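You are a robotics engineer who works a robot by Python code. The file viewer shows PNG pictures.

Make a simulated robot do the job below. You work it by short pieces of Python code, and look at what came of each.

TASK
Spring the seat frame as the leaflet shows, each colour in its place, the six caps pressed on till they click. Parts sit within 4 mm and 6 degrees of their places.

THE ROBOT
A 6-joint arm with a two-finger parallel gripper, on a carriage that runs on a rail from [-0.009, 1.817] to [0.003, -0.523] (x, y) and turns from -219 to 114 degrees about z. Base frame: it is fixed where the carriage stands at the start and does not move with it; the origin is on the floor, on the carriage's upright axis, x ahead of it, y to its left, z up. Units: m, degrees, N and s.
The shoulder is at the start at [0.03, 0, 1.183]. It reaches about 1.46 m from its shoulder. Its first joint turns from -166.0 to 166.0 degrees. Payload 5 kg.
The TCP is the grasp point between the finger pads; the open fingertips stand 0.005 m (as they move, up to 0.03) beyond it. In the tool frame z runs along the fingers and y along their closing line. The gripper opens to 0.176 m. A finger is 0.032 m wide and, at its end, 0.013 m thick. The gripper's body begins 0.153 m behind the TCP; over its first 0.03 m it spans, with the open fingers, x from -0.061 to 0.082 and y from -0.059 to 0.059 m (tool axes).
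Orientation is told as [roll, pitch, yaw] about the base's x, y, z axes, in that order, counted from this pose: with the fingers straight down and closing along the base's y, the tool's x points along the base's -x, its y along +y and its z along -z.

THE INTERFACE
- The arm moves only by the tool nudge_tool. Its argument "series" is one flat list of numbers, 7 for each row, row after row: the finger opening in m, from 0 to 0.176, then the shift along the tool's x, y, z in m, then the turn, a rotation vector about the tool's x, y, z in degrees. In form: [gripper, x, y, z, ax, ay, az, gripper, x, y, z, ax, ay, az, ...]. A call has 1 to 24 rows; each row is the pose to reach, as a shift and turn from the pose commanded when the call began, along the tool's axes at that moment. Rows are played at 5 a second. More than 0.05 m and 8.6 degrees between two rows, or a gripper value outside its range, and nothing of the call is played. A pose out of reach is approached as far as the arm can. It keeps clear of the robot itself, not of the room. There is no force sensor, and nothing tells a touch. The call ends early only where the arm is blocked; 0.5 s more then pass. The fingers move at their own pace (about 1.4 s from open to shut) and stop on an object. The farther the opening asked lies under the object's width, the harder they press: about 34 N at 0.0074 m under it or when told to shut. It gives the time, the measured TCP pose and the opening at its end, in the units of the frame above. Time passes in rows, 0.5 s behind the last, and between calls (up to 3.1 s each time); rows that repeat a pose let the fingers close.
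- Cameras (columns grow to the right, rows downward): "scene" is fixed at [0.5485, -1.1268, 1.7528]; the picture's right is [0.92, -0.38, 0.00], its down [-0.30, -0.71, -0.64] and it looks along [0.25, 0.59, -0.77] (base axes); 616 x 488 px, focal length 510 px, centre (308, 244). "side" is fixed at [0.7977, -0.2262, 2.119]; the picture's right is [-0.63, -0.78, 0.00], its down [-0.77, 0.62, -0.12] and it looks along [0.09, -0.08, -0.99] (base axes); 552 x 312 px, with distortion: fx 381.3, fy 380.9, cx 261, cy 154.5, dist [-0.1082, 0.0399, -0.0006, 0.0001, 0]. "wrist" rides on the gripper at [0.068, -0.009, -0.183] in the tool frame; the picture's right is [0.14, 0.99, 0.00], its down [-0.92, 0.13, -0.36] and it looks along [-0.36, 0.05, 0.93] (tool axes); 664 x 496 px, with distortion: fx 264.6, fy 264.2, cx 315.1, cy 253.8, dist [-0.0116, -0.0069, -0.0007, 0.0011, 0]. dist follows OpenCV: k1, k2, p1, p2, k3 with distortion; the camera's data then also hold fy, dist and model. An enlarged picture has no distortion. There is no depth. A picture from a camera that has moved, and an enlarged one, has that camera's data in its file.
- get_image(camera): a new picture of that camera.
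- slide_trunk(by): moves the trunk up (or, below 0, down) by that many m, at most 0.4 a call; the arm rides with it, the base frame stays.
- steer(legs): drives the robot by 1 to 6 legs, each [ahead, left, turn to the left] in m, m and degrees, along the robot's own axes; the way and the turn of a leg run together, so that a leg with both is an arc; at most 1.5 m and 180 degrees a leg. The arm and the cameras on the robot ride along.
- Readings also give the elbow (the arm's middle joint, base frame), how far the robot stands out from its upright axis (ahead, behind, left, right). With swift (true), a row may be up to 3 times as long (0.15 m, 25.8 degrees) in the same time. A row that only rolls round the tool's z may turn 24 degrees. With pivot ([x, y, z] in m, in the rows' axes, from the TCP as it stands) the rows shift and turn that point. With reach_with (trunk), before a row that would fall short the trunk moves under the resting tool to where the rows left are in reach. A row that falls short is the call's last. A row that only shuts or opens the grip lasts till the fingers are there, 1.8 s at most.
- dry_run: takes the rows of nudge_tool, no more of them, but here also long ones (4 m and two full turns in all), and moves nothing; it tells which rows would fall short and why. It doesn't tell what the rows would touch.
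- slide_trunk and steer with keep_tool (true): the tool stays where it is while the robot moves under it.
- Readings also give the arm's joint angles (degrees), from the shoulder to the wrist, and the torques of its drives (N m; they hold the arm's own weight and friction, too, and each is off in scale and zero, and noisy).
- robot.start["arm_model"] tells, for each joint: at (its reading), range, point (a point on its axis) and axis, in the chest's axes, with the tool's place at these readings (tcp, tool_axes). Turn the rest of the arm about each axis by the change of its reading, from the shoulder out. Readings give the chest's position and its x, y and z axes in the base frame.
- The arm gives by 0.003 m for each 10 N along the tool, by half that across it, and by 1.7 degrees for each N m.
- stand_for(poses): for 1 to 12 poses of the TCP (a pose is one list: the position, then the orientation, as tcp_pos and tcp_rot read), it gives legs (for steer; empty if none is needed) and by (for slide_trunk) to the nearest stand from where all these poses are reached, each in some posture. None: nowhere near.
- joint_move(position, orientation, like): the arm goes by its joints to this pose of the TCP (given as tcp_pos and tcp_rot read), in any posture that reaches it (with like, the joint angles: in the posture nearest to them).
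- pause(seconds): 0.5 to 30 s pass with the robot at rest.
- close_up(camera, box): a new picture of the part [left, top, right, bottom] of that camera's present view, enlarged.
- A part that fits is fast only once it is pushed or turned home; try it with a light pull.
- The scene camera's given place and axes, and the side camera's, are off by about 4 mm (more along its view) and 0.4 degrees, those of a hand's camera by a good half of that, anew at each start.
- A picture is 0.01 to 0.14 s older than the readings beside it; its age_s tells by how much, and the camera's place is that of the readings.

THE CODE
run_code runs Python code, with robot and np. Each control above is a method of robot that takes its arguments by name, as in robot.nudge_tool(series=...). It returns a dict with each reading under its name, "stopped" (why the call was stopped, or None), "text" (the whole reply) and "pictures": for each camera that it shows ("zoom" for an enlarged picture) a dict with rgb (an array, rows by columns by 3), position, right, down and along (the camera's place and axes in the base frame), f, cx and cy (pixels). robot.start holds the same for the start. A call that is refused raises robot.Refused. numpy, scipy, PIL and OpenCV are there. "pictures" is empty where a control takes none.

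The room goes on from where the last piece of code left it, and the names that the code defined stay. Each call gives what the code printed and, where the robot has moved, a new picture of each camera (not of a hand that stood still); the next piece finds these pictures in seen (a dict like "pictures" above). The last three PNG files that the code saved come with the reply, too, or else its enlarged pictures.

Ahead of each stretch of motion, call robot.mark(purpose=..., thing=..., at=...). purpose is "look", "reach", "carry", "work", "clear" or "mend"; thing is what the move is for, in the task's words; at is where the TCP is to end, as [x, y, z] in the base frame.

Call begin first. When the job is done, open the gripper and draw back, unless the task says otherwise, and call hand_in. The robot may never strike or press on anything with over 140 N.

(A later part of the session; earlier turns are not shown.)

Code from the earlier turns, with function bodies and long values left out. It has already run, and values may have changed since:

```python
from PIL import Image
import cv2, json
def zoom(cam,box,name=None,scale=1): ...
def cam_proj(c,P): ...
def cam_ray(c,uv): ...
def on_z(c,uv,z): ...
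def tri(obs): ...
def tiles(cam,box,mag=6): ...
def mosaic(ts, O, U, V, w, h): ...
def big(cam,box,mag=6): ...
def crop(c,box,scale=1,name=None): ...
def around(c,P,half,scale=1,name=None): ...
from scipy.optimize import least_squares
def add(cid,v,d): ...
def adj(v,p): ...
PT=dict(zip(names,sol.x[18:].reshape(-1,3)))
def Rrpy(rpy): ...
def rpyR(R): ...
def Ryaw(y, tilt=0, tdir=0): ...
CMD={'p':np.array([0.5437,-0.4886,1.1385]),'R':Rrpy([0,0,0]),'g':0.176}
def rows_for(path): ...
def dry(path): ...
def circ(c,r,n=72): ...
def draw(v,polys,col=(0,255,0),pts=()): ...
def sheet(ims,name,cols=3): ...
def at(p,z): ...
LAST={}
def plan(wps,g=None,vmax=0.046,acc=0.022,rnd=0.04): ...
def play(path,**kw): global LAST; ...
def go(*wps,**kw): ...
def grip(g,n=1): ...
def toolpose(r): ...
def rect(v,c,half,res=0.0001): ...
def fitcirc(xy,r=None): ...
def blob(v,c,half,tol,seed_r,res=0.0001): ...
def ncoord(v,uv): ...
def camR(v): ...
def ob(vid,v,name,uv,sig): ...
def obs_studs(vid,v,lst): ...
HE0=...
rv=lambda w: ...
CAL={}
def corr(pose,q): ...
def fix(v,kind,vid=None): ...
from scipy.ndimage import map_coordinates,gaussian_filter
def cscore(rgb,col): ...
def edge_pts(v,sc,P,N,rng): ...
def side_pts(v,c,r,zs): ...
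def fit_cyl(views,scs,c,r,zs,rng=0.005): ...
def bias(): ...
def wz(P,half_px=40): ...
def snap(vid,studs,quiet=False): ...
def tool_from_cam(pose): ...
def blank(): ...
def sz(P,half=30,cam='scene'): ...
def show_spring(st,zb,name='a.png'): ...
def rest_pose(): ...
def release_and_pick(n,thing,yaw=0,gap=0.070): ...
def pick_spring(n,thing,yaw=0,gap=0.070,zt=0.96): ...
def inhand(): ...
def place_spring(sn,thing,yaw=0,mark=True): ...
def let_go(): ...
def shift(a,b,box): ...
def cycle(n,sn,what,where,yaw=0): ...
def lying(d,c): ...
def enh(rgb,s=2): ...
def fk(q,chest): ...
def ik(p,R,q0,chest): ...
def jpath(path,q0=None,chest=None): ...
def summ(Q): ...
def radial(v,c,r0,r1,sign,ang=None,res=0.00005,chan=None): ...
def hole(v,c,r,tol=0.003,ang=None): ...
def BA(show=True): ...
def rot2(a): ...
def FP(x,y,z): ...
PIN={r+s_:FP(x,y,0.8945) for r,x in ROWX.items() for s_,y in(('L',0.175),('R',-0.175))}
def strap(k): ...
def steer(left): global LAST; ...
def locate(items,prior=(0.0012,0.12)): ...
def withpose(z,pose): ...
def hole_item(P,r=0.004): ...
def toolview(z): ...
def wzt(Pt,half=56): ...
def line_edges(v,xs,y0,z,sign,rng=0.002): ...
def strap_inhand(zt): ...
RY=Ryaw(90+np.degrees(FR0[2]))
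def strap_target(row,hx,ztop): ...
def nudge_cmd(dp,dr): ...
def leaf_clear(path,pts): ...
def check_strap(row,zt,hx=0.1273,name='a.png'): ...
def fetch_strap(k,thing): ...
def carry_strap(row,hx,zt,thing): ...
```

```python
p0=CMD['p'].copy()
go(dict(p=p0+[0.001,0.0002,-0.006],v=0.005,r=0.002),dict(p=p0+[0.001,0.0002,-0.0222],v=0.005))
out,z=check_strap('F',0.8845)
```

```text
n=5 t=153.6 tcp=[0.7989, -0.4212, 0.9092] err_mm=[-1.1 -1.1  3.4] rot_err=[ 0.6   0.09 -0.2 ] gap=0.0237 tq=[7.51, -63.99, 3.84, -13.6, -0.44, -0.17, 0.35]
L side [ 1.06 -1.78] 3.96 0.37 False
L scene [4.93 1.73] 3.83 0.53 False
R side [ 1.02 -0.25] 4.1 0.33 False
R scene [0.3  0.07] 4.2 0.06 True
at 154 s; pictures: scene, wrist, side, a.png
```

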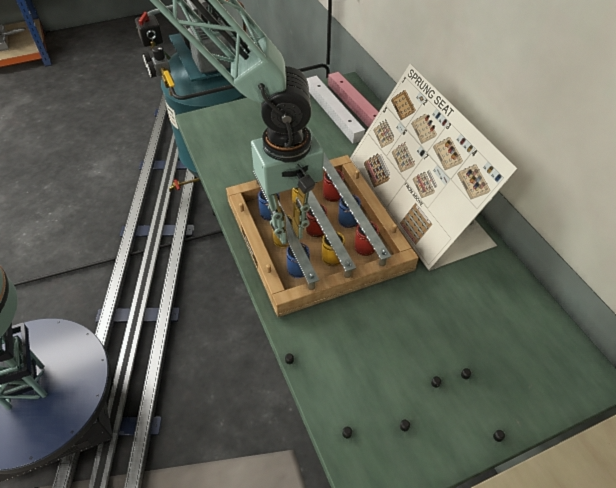

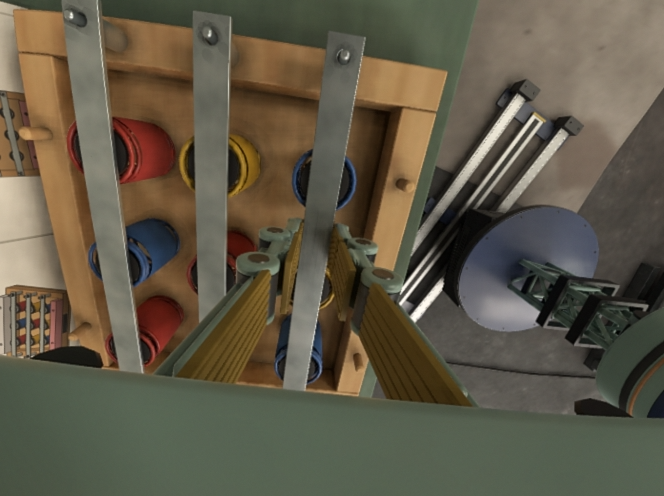

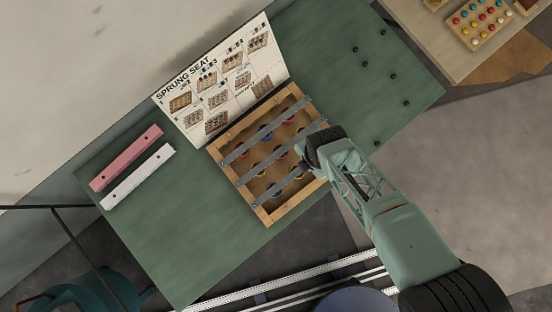

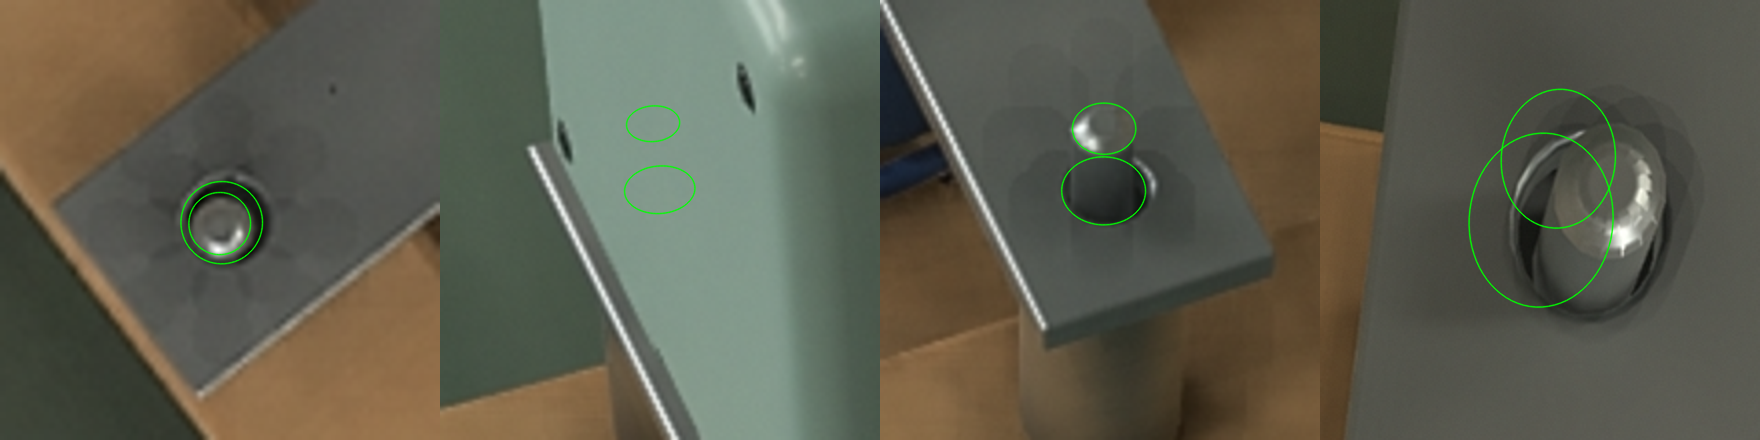

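```python
def dscore(rgb):
    f=gaussian_filter(rgb.astype(np.float32),(0.7,0.7,0))
    return (np.clip(1-(f[...,1]-0.5*(f[...,0]+f[...,2]))/5,-1.5,1.2)+np.clip((52-f[...,1])/15,-1.5,1.2))/2
CAPS={}
ims=[]
for n in ['c1','c2','c3','c4','c5','c6']:
    P=at(PT[n],0.805);vs_=[fix(sz(P),'S'),fix(sz(P,cam='side'),'D')]
    c,r,k,e=fit_cyl(vs_,[dscore(v['rgb']) for v in vs_],P,0.009,np.linspace(0.8015,0.808,8),0.003)
    CAPS[n]=c;print(n,c,round(r*1000,2),k,round(e*1000,2),np.round((c-PT[n][:2])*1000,1))
    ims.append([draw(around(v,P,h,130/h),[circ(at(c,0.7985),0.009),circ(at(c,0.8146),0.0055)]) for v,h in zip(vs_,(45,28))])
sheet([i[0] for i in ims]+[i[1] for i in ims],'a.png',6)
robot.mark(purpose='clear',thing='placed strap',at=list(at(CMD['p'],0.955)));grip(0.04)
robot.mark(purpose='reach',thing='first cap',at=list(at(CAPS['c1'],0.831)))
go(at(CMD['p'],0.955))
def steer(left):
    global LAST
    c0=np.array(LAST['chest position']);p0=np.array(LAST['tcp_pos'])
    r=robot.steer(legs=[[0,left,0]]);LAST=r
    dc=np.array(r['chest position'])-c0;print(r['stopped'],dc,r['tcp_pos'],r['tcp_rot'],r['chest axes'],r['trunk travel left (down, up)'])
    CMD['p']=CMD['p']+dc;print('cmd',CMD['p'],rpyR(CMD['R']))
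steer(-0.30)
```

```text
c1 [ 0.6974 -0.6707] 8.74 18 0.03 [-1.7 -5.4]
Traceback (most recent call last):
  File "code63", line 9, in <module>
    c,r,k,e=fit_cyl(vs_,[dscore(v['rgb']) for v in vs_],P,0.009,np.linspace(0.8015,0.808,8),0.003)
            ~~~~~~~^^^^^^^^^^^^^^^^^^^^^^^^^^^^^^^^^^^^^^^^^^^^^^^^^^^^^^^^^^^^^^^^^^^^^^^^^^^^^^^
  File "code14", line 39, in fit_cyl
    C=np.array([q[0][:2] for q in rays]);Dd=np.array([q[1][:2] for q in rays]);Dd/=np.linalg.norm(Dd,axis=1,keepdims=True)
                                                                                   ~~~~~~~~~~~~~~^^^^^^^^^^^^^^^^^^^^^^^^^
numpy.exceptions.AxisError: axis 1 is out of bounds for array of dimension 1
at 154 s; pictures: 477_zoom.png, 478_zoom.png, 479_zoom.png
```

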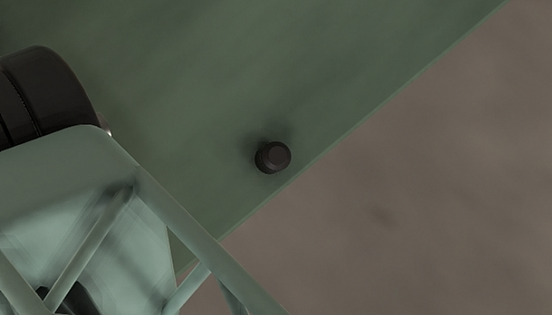

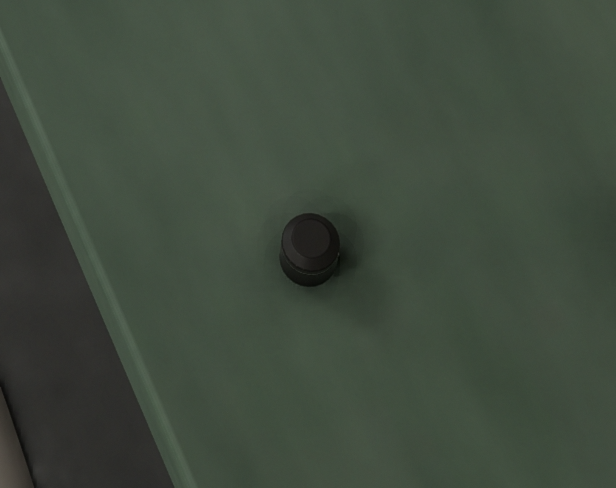

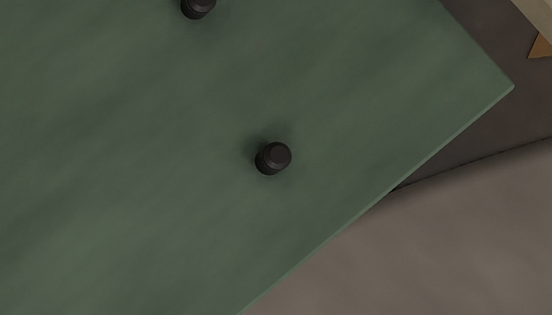

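```python
from scipy.spatial import ConvexHull
def cap_hull(v,c,prof):
    P=np.concatenate([circ(np.array(c)+[0,0,h],r,90)[:-1] for r,h in prof]);uv=cam_proj(v,P)
    return uv,ConvexHull(uv)
def outline(v,c,prof,n=70,rng=0.0025,sign=1):
    uv,h=cap_hull(v,c,prof);poly=uv[h.vertices];poly=np.r_[poly,poly[:1]]
    L=np.r_[0,np.cumsum(np.linalg.norm(np.diff(poly,axis=0),axis=1))];s=np.linspace(0,L[-1],n,endpoint=False)
    p=np.stack([np.interp(s,L,poly[:,i]) for i in(0,1)],1);k=(p@h.equations[:,:2].T+h.equations[:,2]).argmax(1);N=h.equations[k,:2]
    sc=v['f']/((np.array(c)-v['position'])@v['along']);t=np.linspace(-rng,rng,61)*sc
    q=p[:,None]+t[None,:,None]*N[:,None]-0.5
    f=v['rgb'].astype(np.float32);g=gaussian_filter(f[...,1]+2*(f[...,1]-f[...,0]),0.8)
    sm=map_coordinates(g,[q[...,1].ravel(),q[...,0].ravel()],order=1,mode='nearest').reshape(n,-1)
    dg=gaussian_filter(sm,(0,1.5),order=(0,1))*sign;kk=dg.argmax(1)
    return p+t[kk][:,None]*N,sc,dg.max(1)
def fit_cap(views,c,prof,free=(0,1)):
    c=np.array(c,float)
    for it in range(3):
        E=[outline(v,c,prof,rng=0.003 if it==0 else 0.0015) for v in views]
        def f(x):
            cc=c.copy();cc[list(free)]=x;r=[]
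            for v,(e,sc,w) in zip(views,E):
                uv,h=cap_hull(v,cc,prof);r.append((e@h.equations[:,:2].T+h.equations[:,2]).max(1)/sc)
            return np.concatenate(r)
        s=least_squares(f,c[list(free)],loss='cauchy',f_scale=0.0002,x_scale=0.001,diff_step=1e-5);c[list(free)]=s.x
    return c,np.median(np.abs(s.fun)),np.median(s.fun)
PROF=[(0.009,0),(0.009,0.0125),(0.0057,0.0165)]
ims=[]
for n in ['c1','c2','c3','c4','c5','c6']:
    P=at(PT[n],0.805);vs_=[fix(sz(P),'S'),fix(sz(P,cam='side'),'D')]
    c,e,m=fit_cap(vs_,at(P,0.7982),PROF,(0,1,2))
    CAPS[n]=c;print(n,c,round(e*1000,2),round(m*1000,2),np.round((c-PT[n])*1000,1)[:2])
    ims.append([draw(around(v,P,h,130/h),[circ(c+[0,0,hh],r) for r,hh in PROF]) for v,h in zip(vs_,(45,28))])
sheet([i[0] for i in ims]+[i[1] for i in ims],'a.png',6)
```

```text
c1 [ 0.6989 -0.666   0.7978] 0.11 0.06 [-0.2 -0.6]
c2 [ 0.7428 -0.8459  0.7979] 0.1 0.05 [-0.4 -1.6]
c3 [ 0.8474 -0.8757  0.7981] 0.09 0.04 [-0.4 -1.8]
c4 [ 0.9469 -0.8244  0.798 ] 0.15 0.05 [ 0.5 -1.4]
c5 [ 1.011  -0.8328  0.7982] 0.11 0.06 [ 0.6 -1.3]
c6 [ 0.9973 -0.9595  0.7982] 0.1 0.1 [ 0.1 -1.6]
at 154 s; pictures: a.png
```

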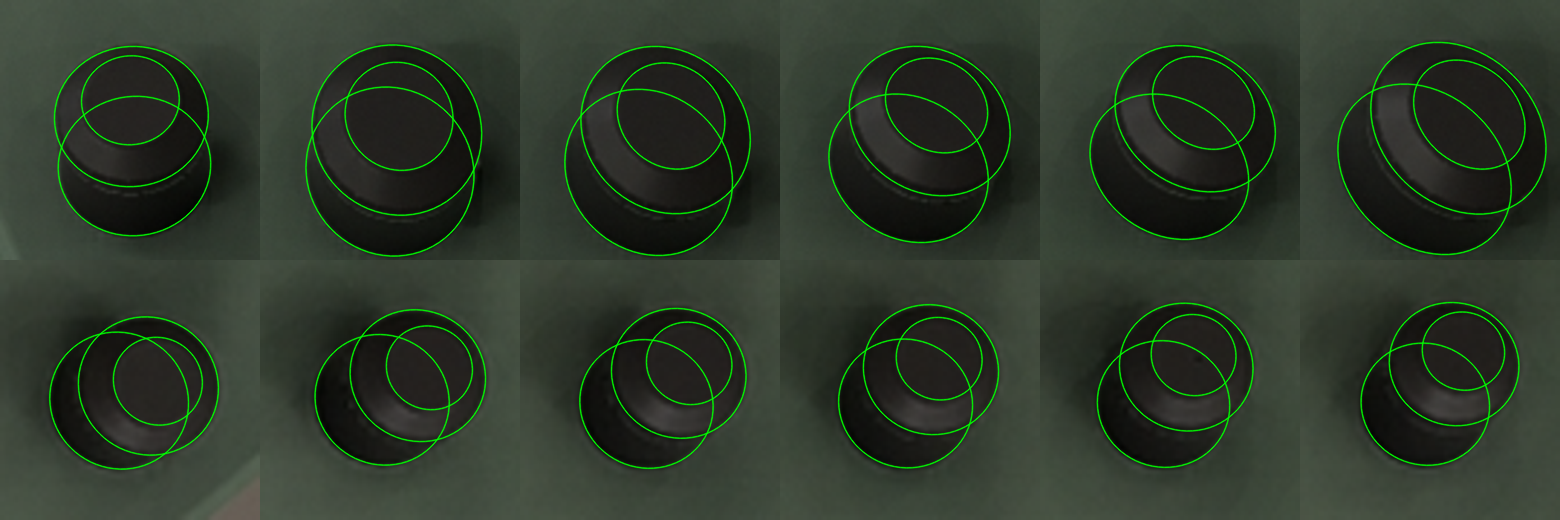

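```python
robot.mark(purpose='clear',thing='placed strap',at=list(at(CMD['p'],0.955)));grip(0.04)
robot.mark(purpose='reach',thing='first cap',at=list(at(CAPS['c1'],0.830)))
go(at(CMD['p'],0.955))
def steer(left):
    global LAST
    c0=np.array(LAST['chest position']);p0=np.array(LAST['tcp_pos'])
    r=robot.steer(legs=[[0,left,0]]);LAST=r
    dc=np.array(r['chest position'])-c0;print(r['stopped'],dc,r['tcp_pos'],r['tcp_rot'],r['chest axes'],r['trunk travel left (down, up)'])
    CMD['p']=CMD['p']+dc;print('cmd',CMD['p'],rpyR(CMD['R']))
steer(-0.30)
p,R=rest_pose();print(p,rpyR(R))
assert not LAST['stopped']
c=CAPS['c1']
go(dict(p=at(c,0.91),g=0.036,r=0.03),dict(p=at(c,0.862),v=0.018))
p,R=rest_pose();print(p,rpyR(R))
v,z=wzt([0,0,0.05],70)
ct=CMD['R'].T@(c-CMD['p']);print(ct)
Image.fromarray(draw(v,[circ(ct-[0,0,hh],r) for r,hh in PROF])).save('a.png')
```

```text
n=1 t=154.3 tcp=[0.7975, -0.4195, 0.9053] err_mm=[-2.5  0.6 -0.5] rot_err=[-0.1 -0.1 -0. ] gap=0.0395 tq=[7.22, -65.9, 3.72, -13.35, -0.33, 0.06, 0.31]
n=3 t=155.5 tcp=[0.7997, -0.4192, 0.9537] err_mm=[-0.3  0.9 -1.3] rot_err=[-0.2 -0.1 -0. ] gap=0.0395 tq=[8.14, -63.94, 3.17, -14.59, -0.21, 0.15, 0.31]
None [ 0.0014 -0.2931  0.0012] [0.801, -0.7066, 0.9543] [-0.2, 0.0, 89.5] [[1.0, 0.0031, -0.0001], [-0.0031, 1.0, 0.0], [0.0001, 0.0, 1.0]] [-0.15, 0.2]
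cmd [ 0.8014 -0.7132  0.9562] [ 0.      0.     89.2041]
[ 0.8019 -0.7059  0.9531] [-0.2005 -0.0726 89.4165]
n=7 t=159.6 tcp=[0.6991, -0.6618, 0.8576] err_mm=[ 0.2  4.2 -4.4] rot_err=[-0.  -0.1  0.3] gap=0.0363 tq=[7.59, -59.47, 3.76, -9.29, -0.38, 0.13, 0.31]
[ 0.6993 -0.6595  0.858 ] [-0.0388 -0.1408 89.3664]
[0.     0.     0.0642]
at 160 s; pictures: scene, wrist, side, a.png
```

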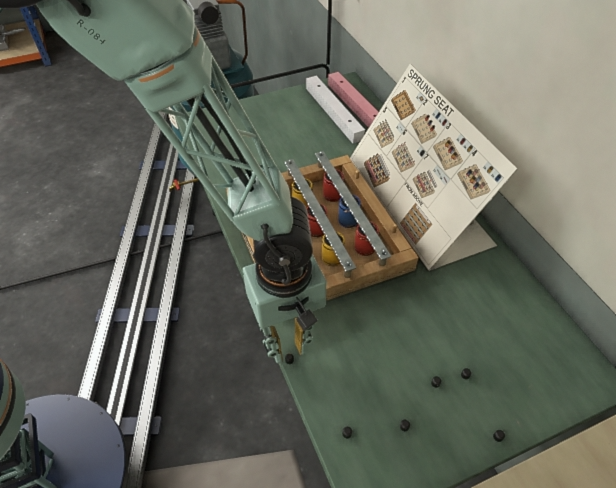

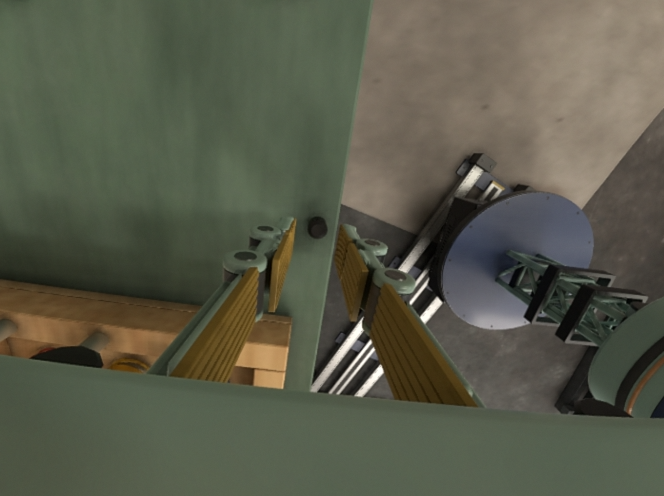

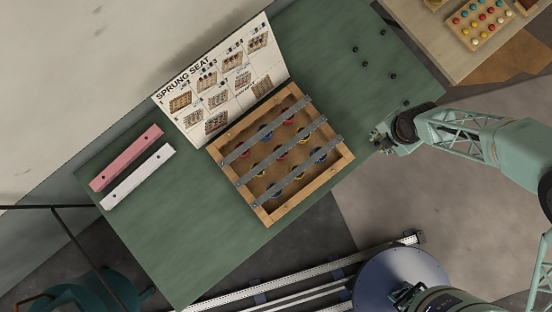

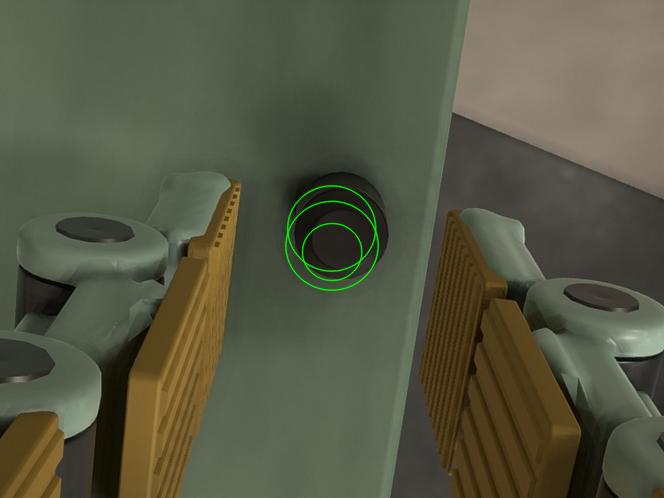

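```python
for uv,sx in [((240,183),1),((224,338),-1),((451,213),1),((421,381),-1)]:
    dd=cam_ray(v,uv)[0];t=(sx*0.0154-v['position'][0])/dd[0];print(v['position']+t*dd)
PROFt=[(r,-h) for r,h in PROF]
for zc in (0.058,0.060,0.062):
    cc,e,m=fit_cap([v],[0.003,0.001,zc],PROFt);print(cc,round(e*1000,2),round(m*1000,2),'tcp',CAPS['c1']-CMD['R']@cc)
def pads(p,R,g,zt=0.0295):
    return [np.array([p+R@[x,s*g/2,z] for x,z in[(0.0154,0),(0.0154,zt),(-0.0154,zt),(-0.0154,0)]]) for s in(-1,1)]
cc,e,m=fit_cap([v],[0.003,0.001,0.060],PROFt);pe=CAPS['c1']-CMD['R']@cc
a=around(fix(sz(pe-[0,0,0.03]),'S'),pe-[0,0,0.03],130,3.5)
Image.fromarray(draw(a,pads(pe,CMD['R'],0.036)+[circ(CAPS['c1'],0.009)])).save('a.png')
```

```text
[ 0.0154 -0.0185  0.03  ]
[-0.0154 -0.0182  0.0347]
[0.0154 0.0187 0.0293]
[-0.0154  0.0183  0.0261]
[0.0045 0.0011 0.058 ] 0.06 -0.0 tcp [ 0.7001 -0.6615  0.8558]
[0.0039 0.0013 0.06  ] 0.1 0.09 tcp [ 0.7002 -0.6621  0.8578]
[0.0033 0.0014 0.062 ] 0.15 0.1 tcp [ 0.7003 -0.6627  0.8598]
at 160 s; pictures: a.png
```

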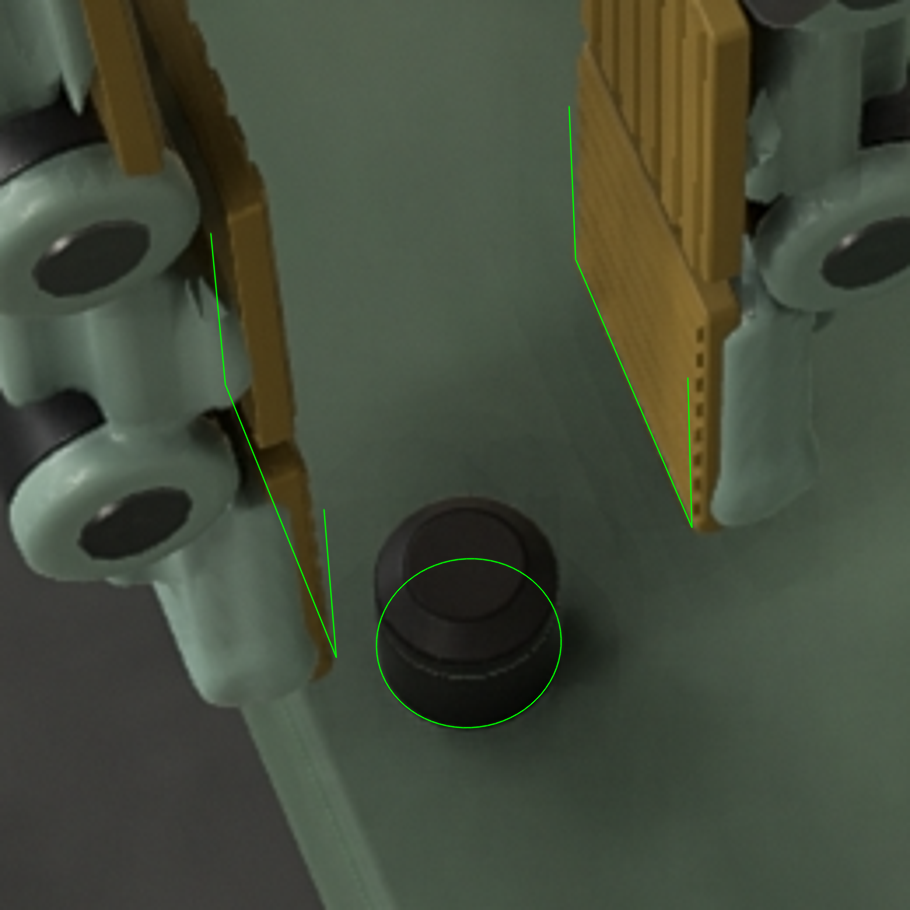

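```python
nudge_cmd([0.0008,0.0043,-0.0038],[0,0,0.2])
T=at(CAPS['c1'],0.8307)
GC=0.0158
play(plan([dict(p=T,R=RY,v=0.01)])+[(T,RY,GC)])
def cap_inhand(zc=0.0327,show=True):
    v,z=wzt([0,0,0.025],56)
    cc,e,m=fit_cap([v],[0,0,zc],PROFt);print('cap in hand',cc,round(e*1000,2),round(m*1000,2))
    return cc,v
cc,v=cap_inhand()
pe=CAPS['c1']-CMD['R']@cc
a=around(fix(sz(CAPS['c1']),'S'),CAPS['c1']+[0,0,0.01],80,3.1)
sheet([draw(v,[circ(cc+[0,0,h],r) for r,h in PROFt]),draw(a,pads(pe,CMD['R'],0.018)+[circ(CAPS['c1'],0.009)])],'a.png',2)
```

```text
n=5 t=161.4 tcp=[0.6988, -0.6664, 0.8323] err_mm=[-0.1 -0.4  1.6] rot_err=[-0.  -0.1  0.4] gap=0.0174 tq=[7.48, -60.93, 3.75, -8.57, -0.28, 0.14, 0.3]
cap in hand [-0.0005  0.      0.0327] 0.15 0.01
at 161 s; pictures: scene, wrist, side, a.png
```

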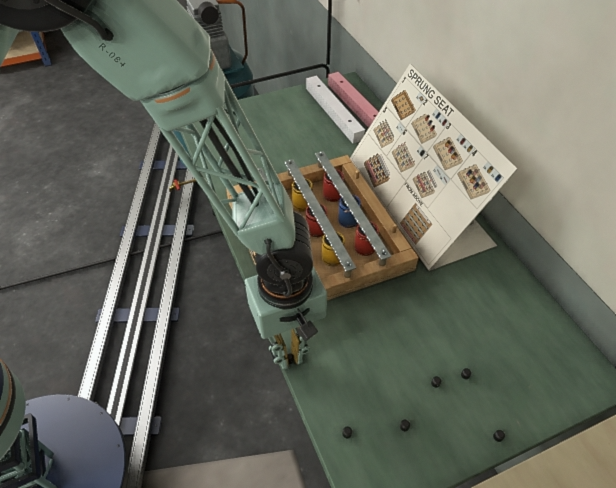

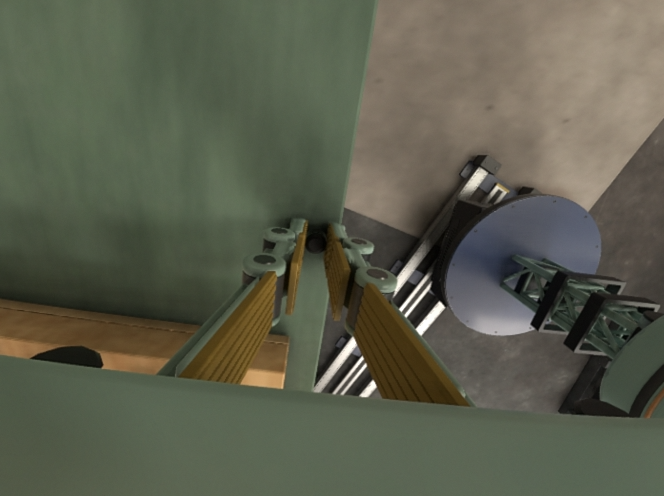

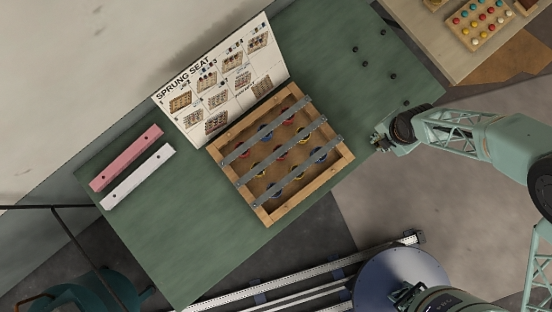

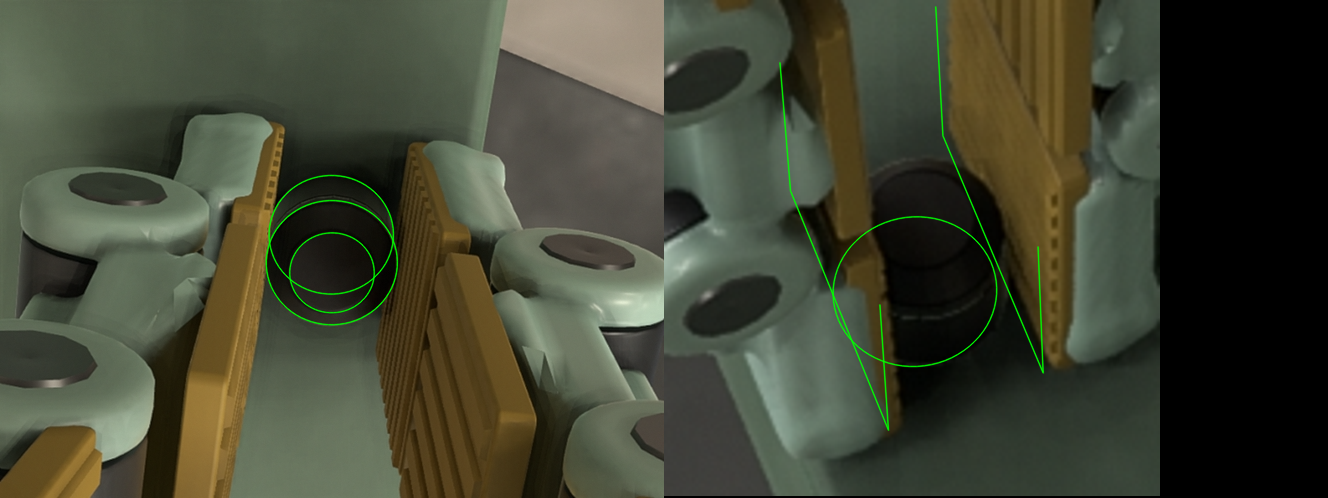

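```python
ZCAP=0.8845;ZTIP=0.8958
def carry_cap(pn,cc,thing):
    o=cc.copy();o[1]=0
    hv=at(PIN[pn],ZTIP+0.0045)-RY@o
    robot.mark(purpose='carry',thing=thing,at=list(at(hv,ZCAP+o[2])))
    go(dict(p=at(CMD['p'],0.962),r=0.04),dict(p=at(hv,0.962),R=RY,r=0.015),dict(p=hv,v=0.009),acc=0.018)
carry_cap('FR',np.array([-0.0005,0,0.0333]),'first cap to the front right pin')
p,R=rest_pose();print(p,rpyR(R),CMD['p'])
cc,v=cap_inhand(0.0333)
P=at(PIN['FR'],ZTIP+0.0045)
a=around(fix(sz(P),'S'),P,80,3.1)
zz=fix(robot.close_up(camera='wrist',box=[130,130,400,332])['pictures']['zoom'],'W')
sheet([draw(v,[circ(cc+[0,0,h],r) for r,h in PROFt]),draw(a,[circ(P+[0,0,h],r) for r,h in PROF]+[circ(PIN['FR'],0.003)]),draw(zz,[circ(PIN[n],0.003) for n in('FR','MR','BR')])],'a.png',3)
```

```text
n=12 t=164.3 tcp=[0.7977, -0.5487, 0.9348] err_mm=[0.5 0.5 1.2] rot_err=[-0.  -0.1  0.4] gap=0.0174 tq=[7.87, -61.11, 3.87, -13.07, -0.22, 0.03, 0.28]
[ 0.7989 -0.5478  0.9359] [-0.0896 -0.133  89.3964] [ 0.7972 -0.5492  0.9336]
cap in hand [-0.0008  0.0001  0.0333] 0.1 0.05
at 164 s; pictures: scene, wrist, side, a.png
```

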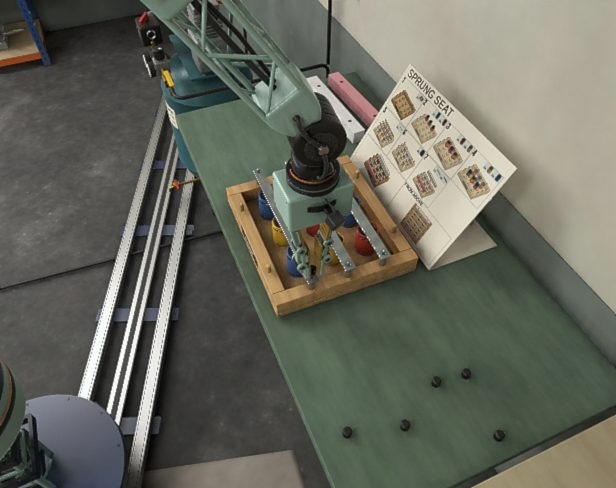

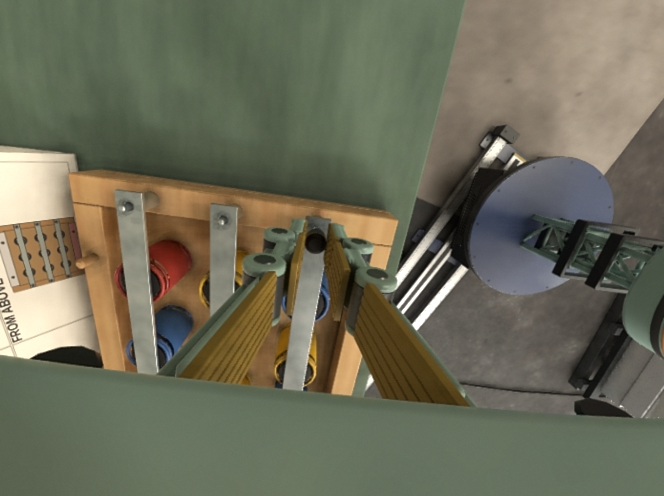

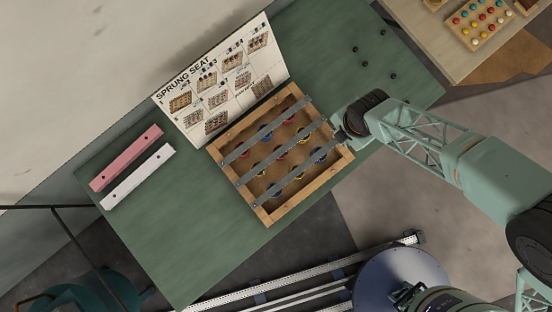

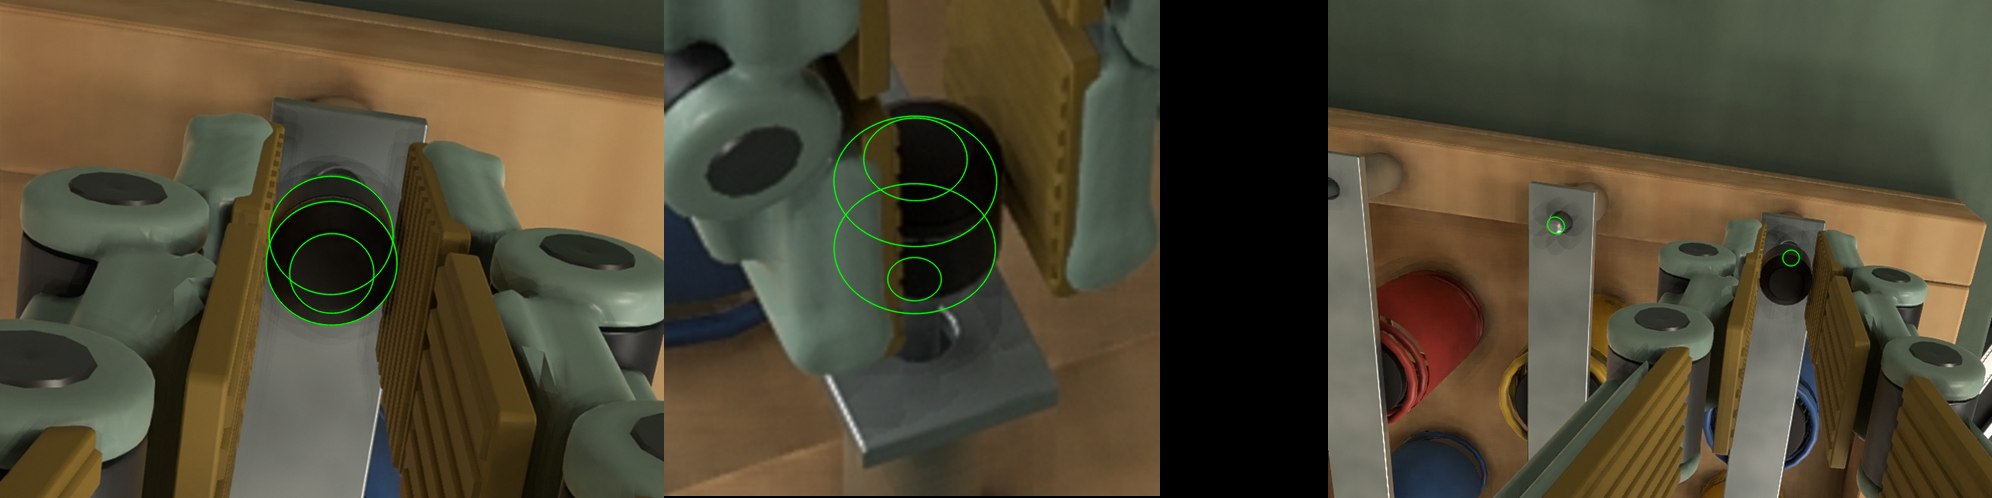

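```python
def disc(v,c,r,search,res=0.00005,tol=7):
    """uniform disc of radius r near c on plane z=c[2]"""
    im,P=rect(v,c,r+search+0.001,res);g=gaussian_filter(im.astype(np.float32).mean(2),1.5)
    gx=cv2.Sobel(g,cv2.CV_32F,1,0);gy=cv2.Sobel(g,cv2.CV_32F,0,1)
    n=int(r/res)+6;yy,xx=np.mgrid[-n:n+1,-n:n+1];rad=np.hypot(xx,yy)+1e-6
    mag=np.sqrt(np.hypot(gx,gy));ang=np.arctan2(gy,gx);a2=np.arctan2(yy,xx)
    ring=np.exp(-((rad-r/res)/2.0)**2);ring/=ring.sum();inner=(rad<r/res*0.75)*1.0;inner/=inner.sum()
    T=lambda I,k:cv2.matchTemplate(I.astype(np.float32),k.astype(np.float32),cv2.TM_CCORR)
    m=T(mag*np.cos(2*ang),ring*np.cos(2*a2))+T(mag*np.sin(2*ang),ring*np.sin(2*a2))-T(mag,inner)
    j,i=np.unravel_index(m.argmax(),m.shape)
    return P[j+n,i+n],m.max(),im
ims=[]
for n in('MR','BR'):
    P=at(PIN[n],ZTIP);z=wz(P);zf=fix(z,'W')
    for r in(0.0015,0.0018,0.002):
        c,sc,im=disc(zf,P,r,0.005);print(n,r,np.round((c-P)*1000,2),round(sc,2))
    ims.append(draw(around(zf,P,50,4),[circ(c,0.002)]))
for n in('MR','BR','ML','BL'):
    P=at(PIN[n],ZTIP);v_=fix(sz(P),'S');ims.append(draw(around(v_,P,25,8),[circ(P,0.0018),circ(P-[0,0,0.0013],0.003),circ(at(P,ZCAP),0.003)]))
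for n in('ML','BL'):
    P=at(PIN[n],ZTIP);v_=fix(sz(P,cam='side'),'D');ims.append(draw(around(v_,P,20,10),[circ(P,0.0018),circ(at(P,ZCAP),0.004)]))
sheet(ims,'a.png',4)
```

```text
MR 0.0015 [0.62 1.28 0.  ] 1.04
MR 0.0018 [0.62 0.92 0.  ] 1.16
MR 0.002 [1.13 0.82 0.  ] 0.9
BR 0.0015 [0.72 0.57 0.  ] 0.78
BR 0.0018 [1.08 0.72 0.  ] 1.4
BR 0.002 [0.82 1.08 0.  ] 0.59
at 164 s; pictures: a.png
```

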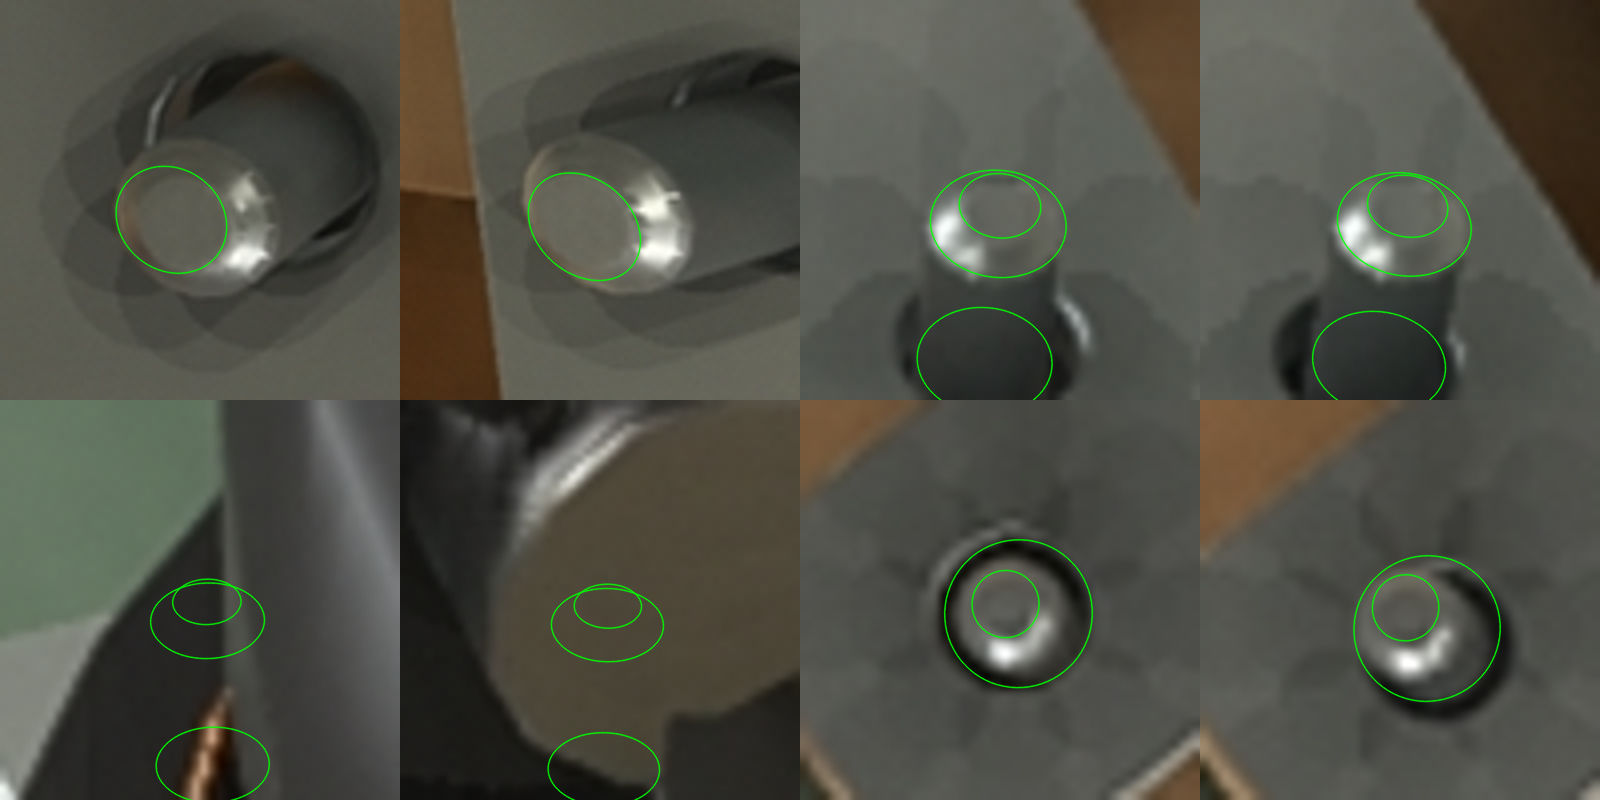

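```python
ZTIP=0.8955
def finger_hulls(v,p,R,g):
    out=[]
    for s_ in(-1,1):
        P=np.array([p+R@[x,s_*(g/2+y),z] for x in(-0.0168,0.0168) for y in(-0.0003,0.013) for z in(-0.06,0.0305)])
        out.append((ConvexHull(cam_proj(v,P)),np.linalg.norm(P.mean(0)-v['position'])))
    return sorted(out,key=lambda q:q[1])[0][0]
def cap_offset(pn,zc,marks,name='a.png'):
    """marks: list of (world point, radius) uniform discs seen by the wrist"""
    pr,Rr=rest_pose();hp,hR=corr(HE0,CAL['he'])
    cc,v=cap_inhand(zc);ray=cc-hp
    items=[];ims=[]
    for P,r in marks:
        z=wz(P)
        if z is None: continue
        zf=fix(z,'W');c,sc,im=disc(zf,P,r,0.004);items.append((P,ncoord(zf,cam_proj(zf,c)[0])));print('  mark',np.round((c-P)*1000,2)[:2],round(sc,2))
        h=max(50,r*16000);ims.append(draw(around(zf,P,h,125/h),[circ(c,r)]))
    p0=(pr+np.array(LAST['tcp_pos'])+CMD['p'])/3;R0_=Rr
    def unpack(x):
        R=rv(x[3:6])@R0_;p=p0+x[:3];ct=cc+ray/ray[2]*x[6];return p,R,p+R@ct
    P=at(PIN[pn],ZTIP+0.005);sv=fix(sz(P),'S');x=np.zeros(7);E=None
    for it in range(3):
        p,R,c=unpack(x)
        if it>0:
            e,sc,w=outline(sv,c,PROF,90,0.0022 if it==1 else 0.001);H=finger_hulls(sv,p,R,0.018)
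            keep=((e@H.equations[:,:2].T+H.equations[:,2]).max(1)>2)&(w>1.0);E=e[keep]
        def f(x):
            p,R,c=unpack(x);cp,cR=p+R@hp,R@hR;r=[x[:3]/0.001,x[3:6]/np.radians(0.12),[x[6]/0.001]]
            for Pm,n in items:
                d=(Pm-cp)@cR;r.append((d[:2]/d[2]-n)*np.linalg.norm(d)/0.0002)
            if E is not None and len(E)>8:
                uv,h=cap_hull(sv,c,PROF);r.append((E@h.equations[:,:2].T+h.equations[:,2]).max(1)/sc/0.0005)
            return np.concatenate(r)
        s=least_squares(lambda y:f(y*1e-3),x*1e3+1e-3,loss='soft_l1',diff_step=None);x=s.x*1e-3
        p,R,c=unpack(x);print(it,'cap-pin mm',np.round((c-at(PIN[pn],ZTIP))*1000,2),'tcp-cmd',np.round((p-CMD['p'])*1000,1),0 if E is None else len(E))
    a=around(sv,P,70,3.57);im=draw(a,[circ(c+[0,0,h],r) for r,h in PROF]+[circ(at(PIN[pn],ZCAP),0.003)])
    for q in E:
        u=cam_proj(a,sv['position']+cam_ray(sv,q)[0])[0];cv2.circle(im,(int(u[0]),int(u[1])),2,(255,0,255),-1)
    mk=np.zeros((500,250,3),np.uint8)
    for i,m in enumerate(ims[:2]): mk[250*i:250*i+m.shape[0],:m.shape[1]]=m[:250,:250]
    im=np.hstack([np.pad(draw(v,[circ(cc+[0,0,h],r) for r,h in PROFt])[:,130:530],((0,2),(0,0),(0,0))),np.pad(im,((0,500-im.shape[0]),(0,0),(0,0))),mk])
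    Image.fromarray(im).save(name)
    return c-at(PIN[pn],ZTIP),p
off,pe=cap_offset('FR',0.0333,[(at(PIN[n],ZTIP),0.00175) for n in('MR','BR')])
```

```text
cap in hand [-0.0008  0.0001  0.0333] 0.1 0.05
  mark [0.82 1.03] 1.45
  mark [1.28 0.92] 1.55
0 cap-pin mm [1.18 1.06 6.01] tcp-cmd [1.2 0.7 1.2] 0
1 cap-pin mm [1.36 1.   5.83] tcp-cmd [1.4 0.7 0.9] 45
2 cap-pin mm [1.32 1.01 5.84] tcp-cmd [1.3 0.7 1. ] 40
at 164 s; pictures: a.png
```

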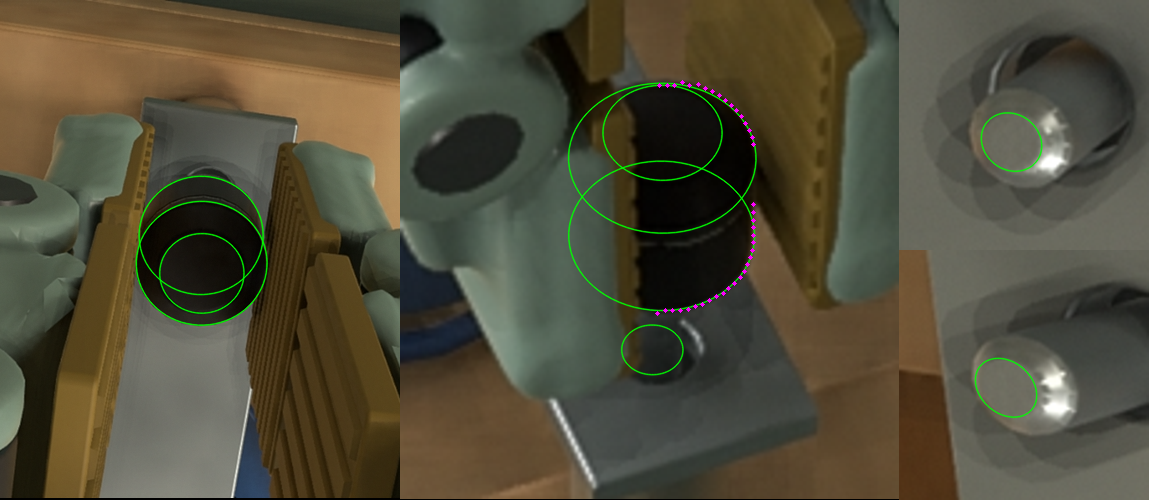

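```python
def onto(off,zb):
    p0=CMD['p'].copy();q=p0-[off[0],off[1],0]
    go(dict(p=q-[0,0,off[2]-0.003],v=0.003,r=0.0005),dict(p=q-[0,0,off[2]+ZTIP-zb],v=0.004))
def look_cap(pn,zb,zc,name='a.png'):
    cc,v=cap_inhand(zc)
    P=at(PIN[pn],zb);a=around(fix(sz(P),'S'),P+[0,0,0.008],70,3.5)
    sheet([draw(v,[circ(cc+[0,0,h],r) for r,h in PROFt[1:]])[:,130:530],draw(a,[circ(P+[0,0,h],r) for r,h in PROF]),a['rgb']],name,3)
onto(off,ZCAP+0.001)
look_cap('FR',ZCAP,0.0333)
```

```text
n=5 t=165.5 tcp=[0.7953, -0.5497, 0.9198] err_mm=[-0.6  0.5  2. ] rot_err=[ 0.1 -0.2  0.4] gap=0.0174 tq=[7.3, -59.13, 3.54, -11.24, -0.36, 0.28, 0.32]
cap in hand [-0.0012  0.0001  0.0333] 0.05 0.02
at 166 s; pictures: scene, wrist, side, a.png
```

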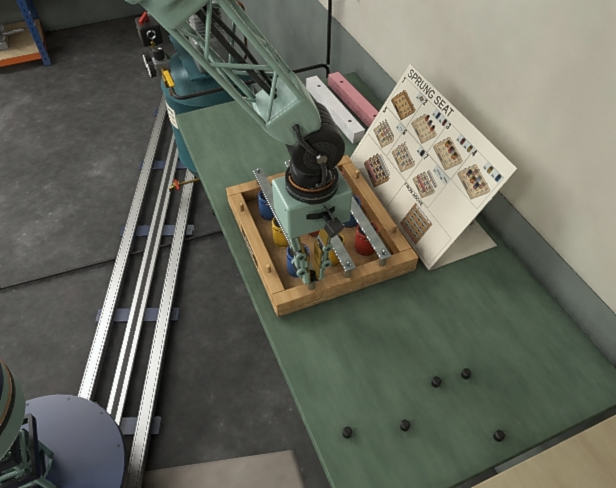

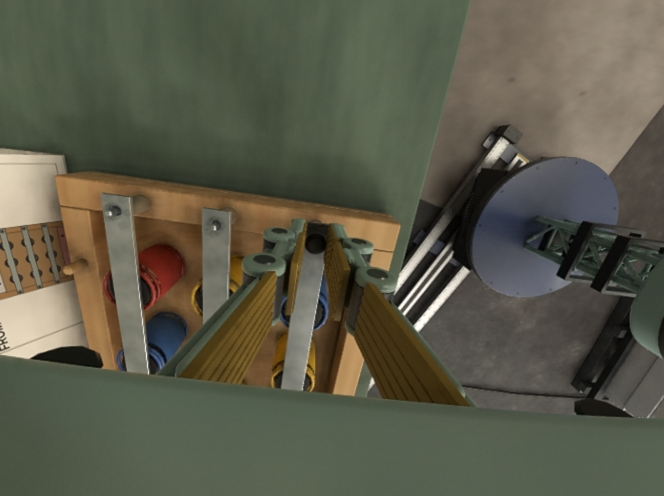

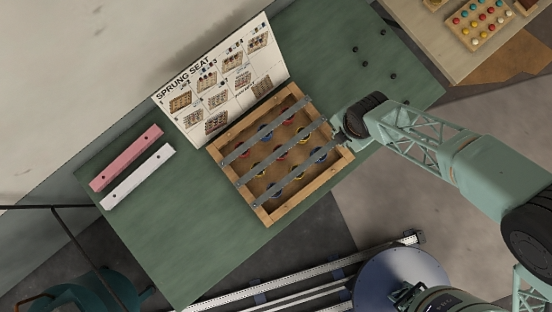

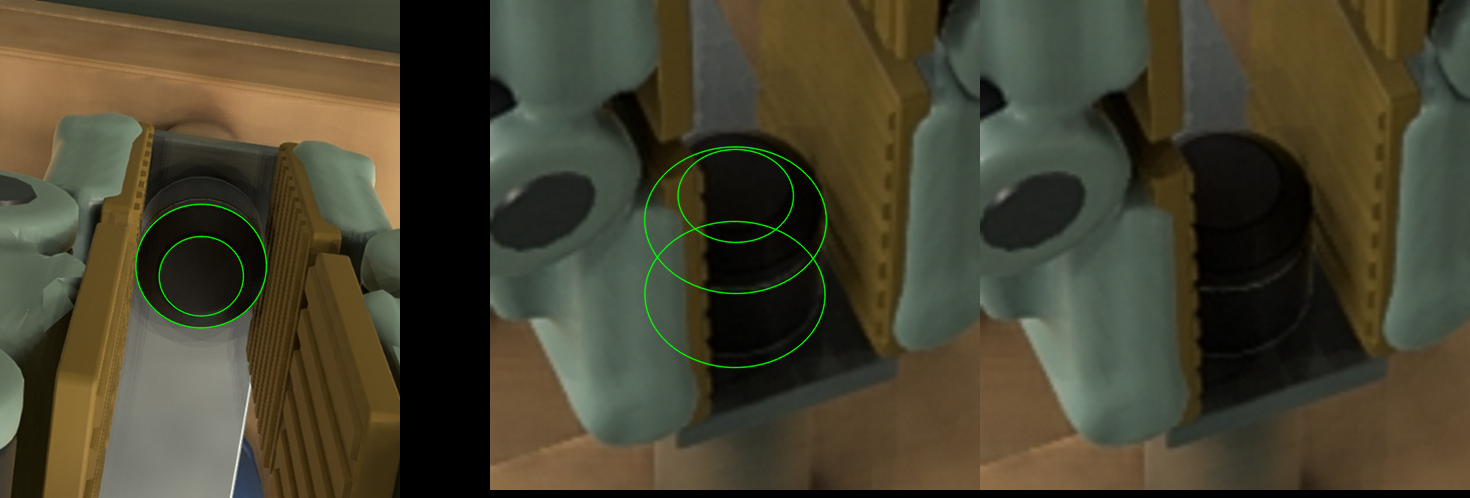

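```python
robot.mark(purpose='work',thing='press the first cap home',at=list(CMD['p']-[0,0,0.002]))
pz=CMD['p'].copy()
play([(pz,RY,0.010)]+[(pz-[0,0,d_],RY,0.010) for d_ in(0.002,0.0045,0.007,0.0085)])
look_cap('FR',ZCAP,0.0333)
```

```text
n=5 t=166.9 tcp=[0.7961, -0.5486, 0.918] err_mm=[0.2 1.6 8.7] rot_err=[ 0.1 -0.3  0.4] gap=0.0174 tq=[7.5, -47.17, 3.6, -7.64, -0.75, -1.06, 0.57]
cap in hand [-0.0018  0.0001  0.0333] 0.25 0.05
at 167 s; pictures: scene, wrist, side, a.png
```

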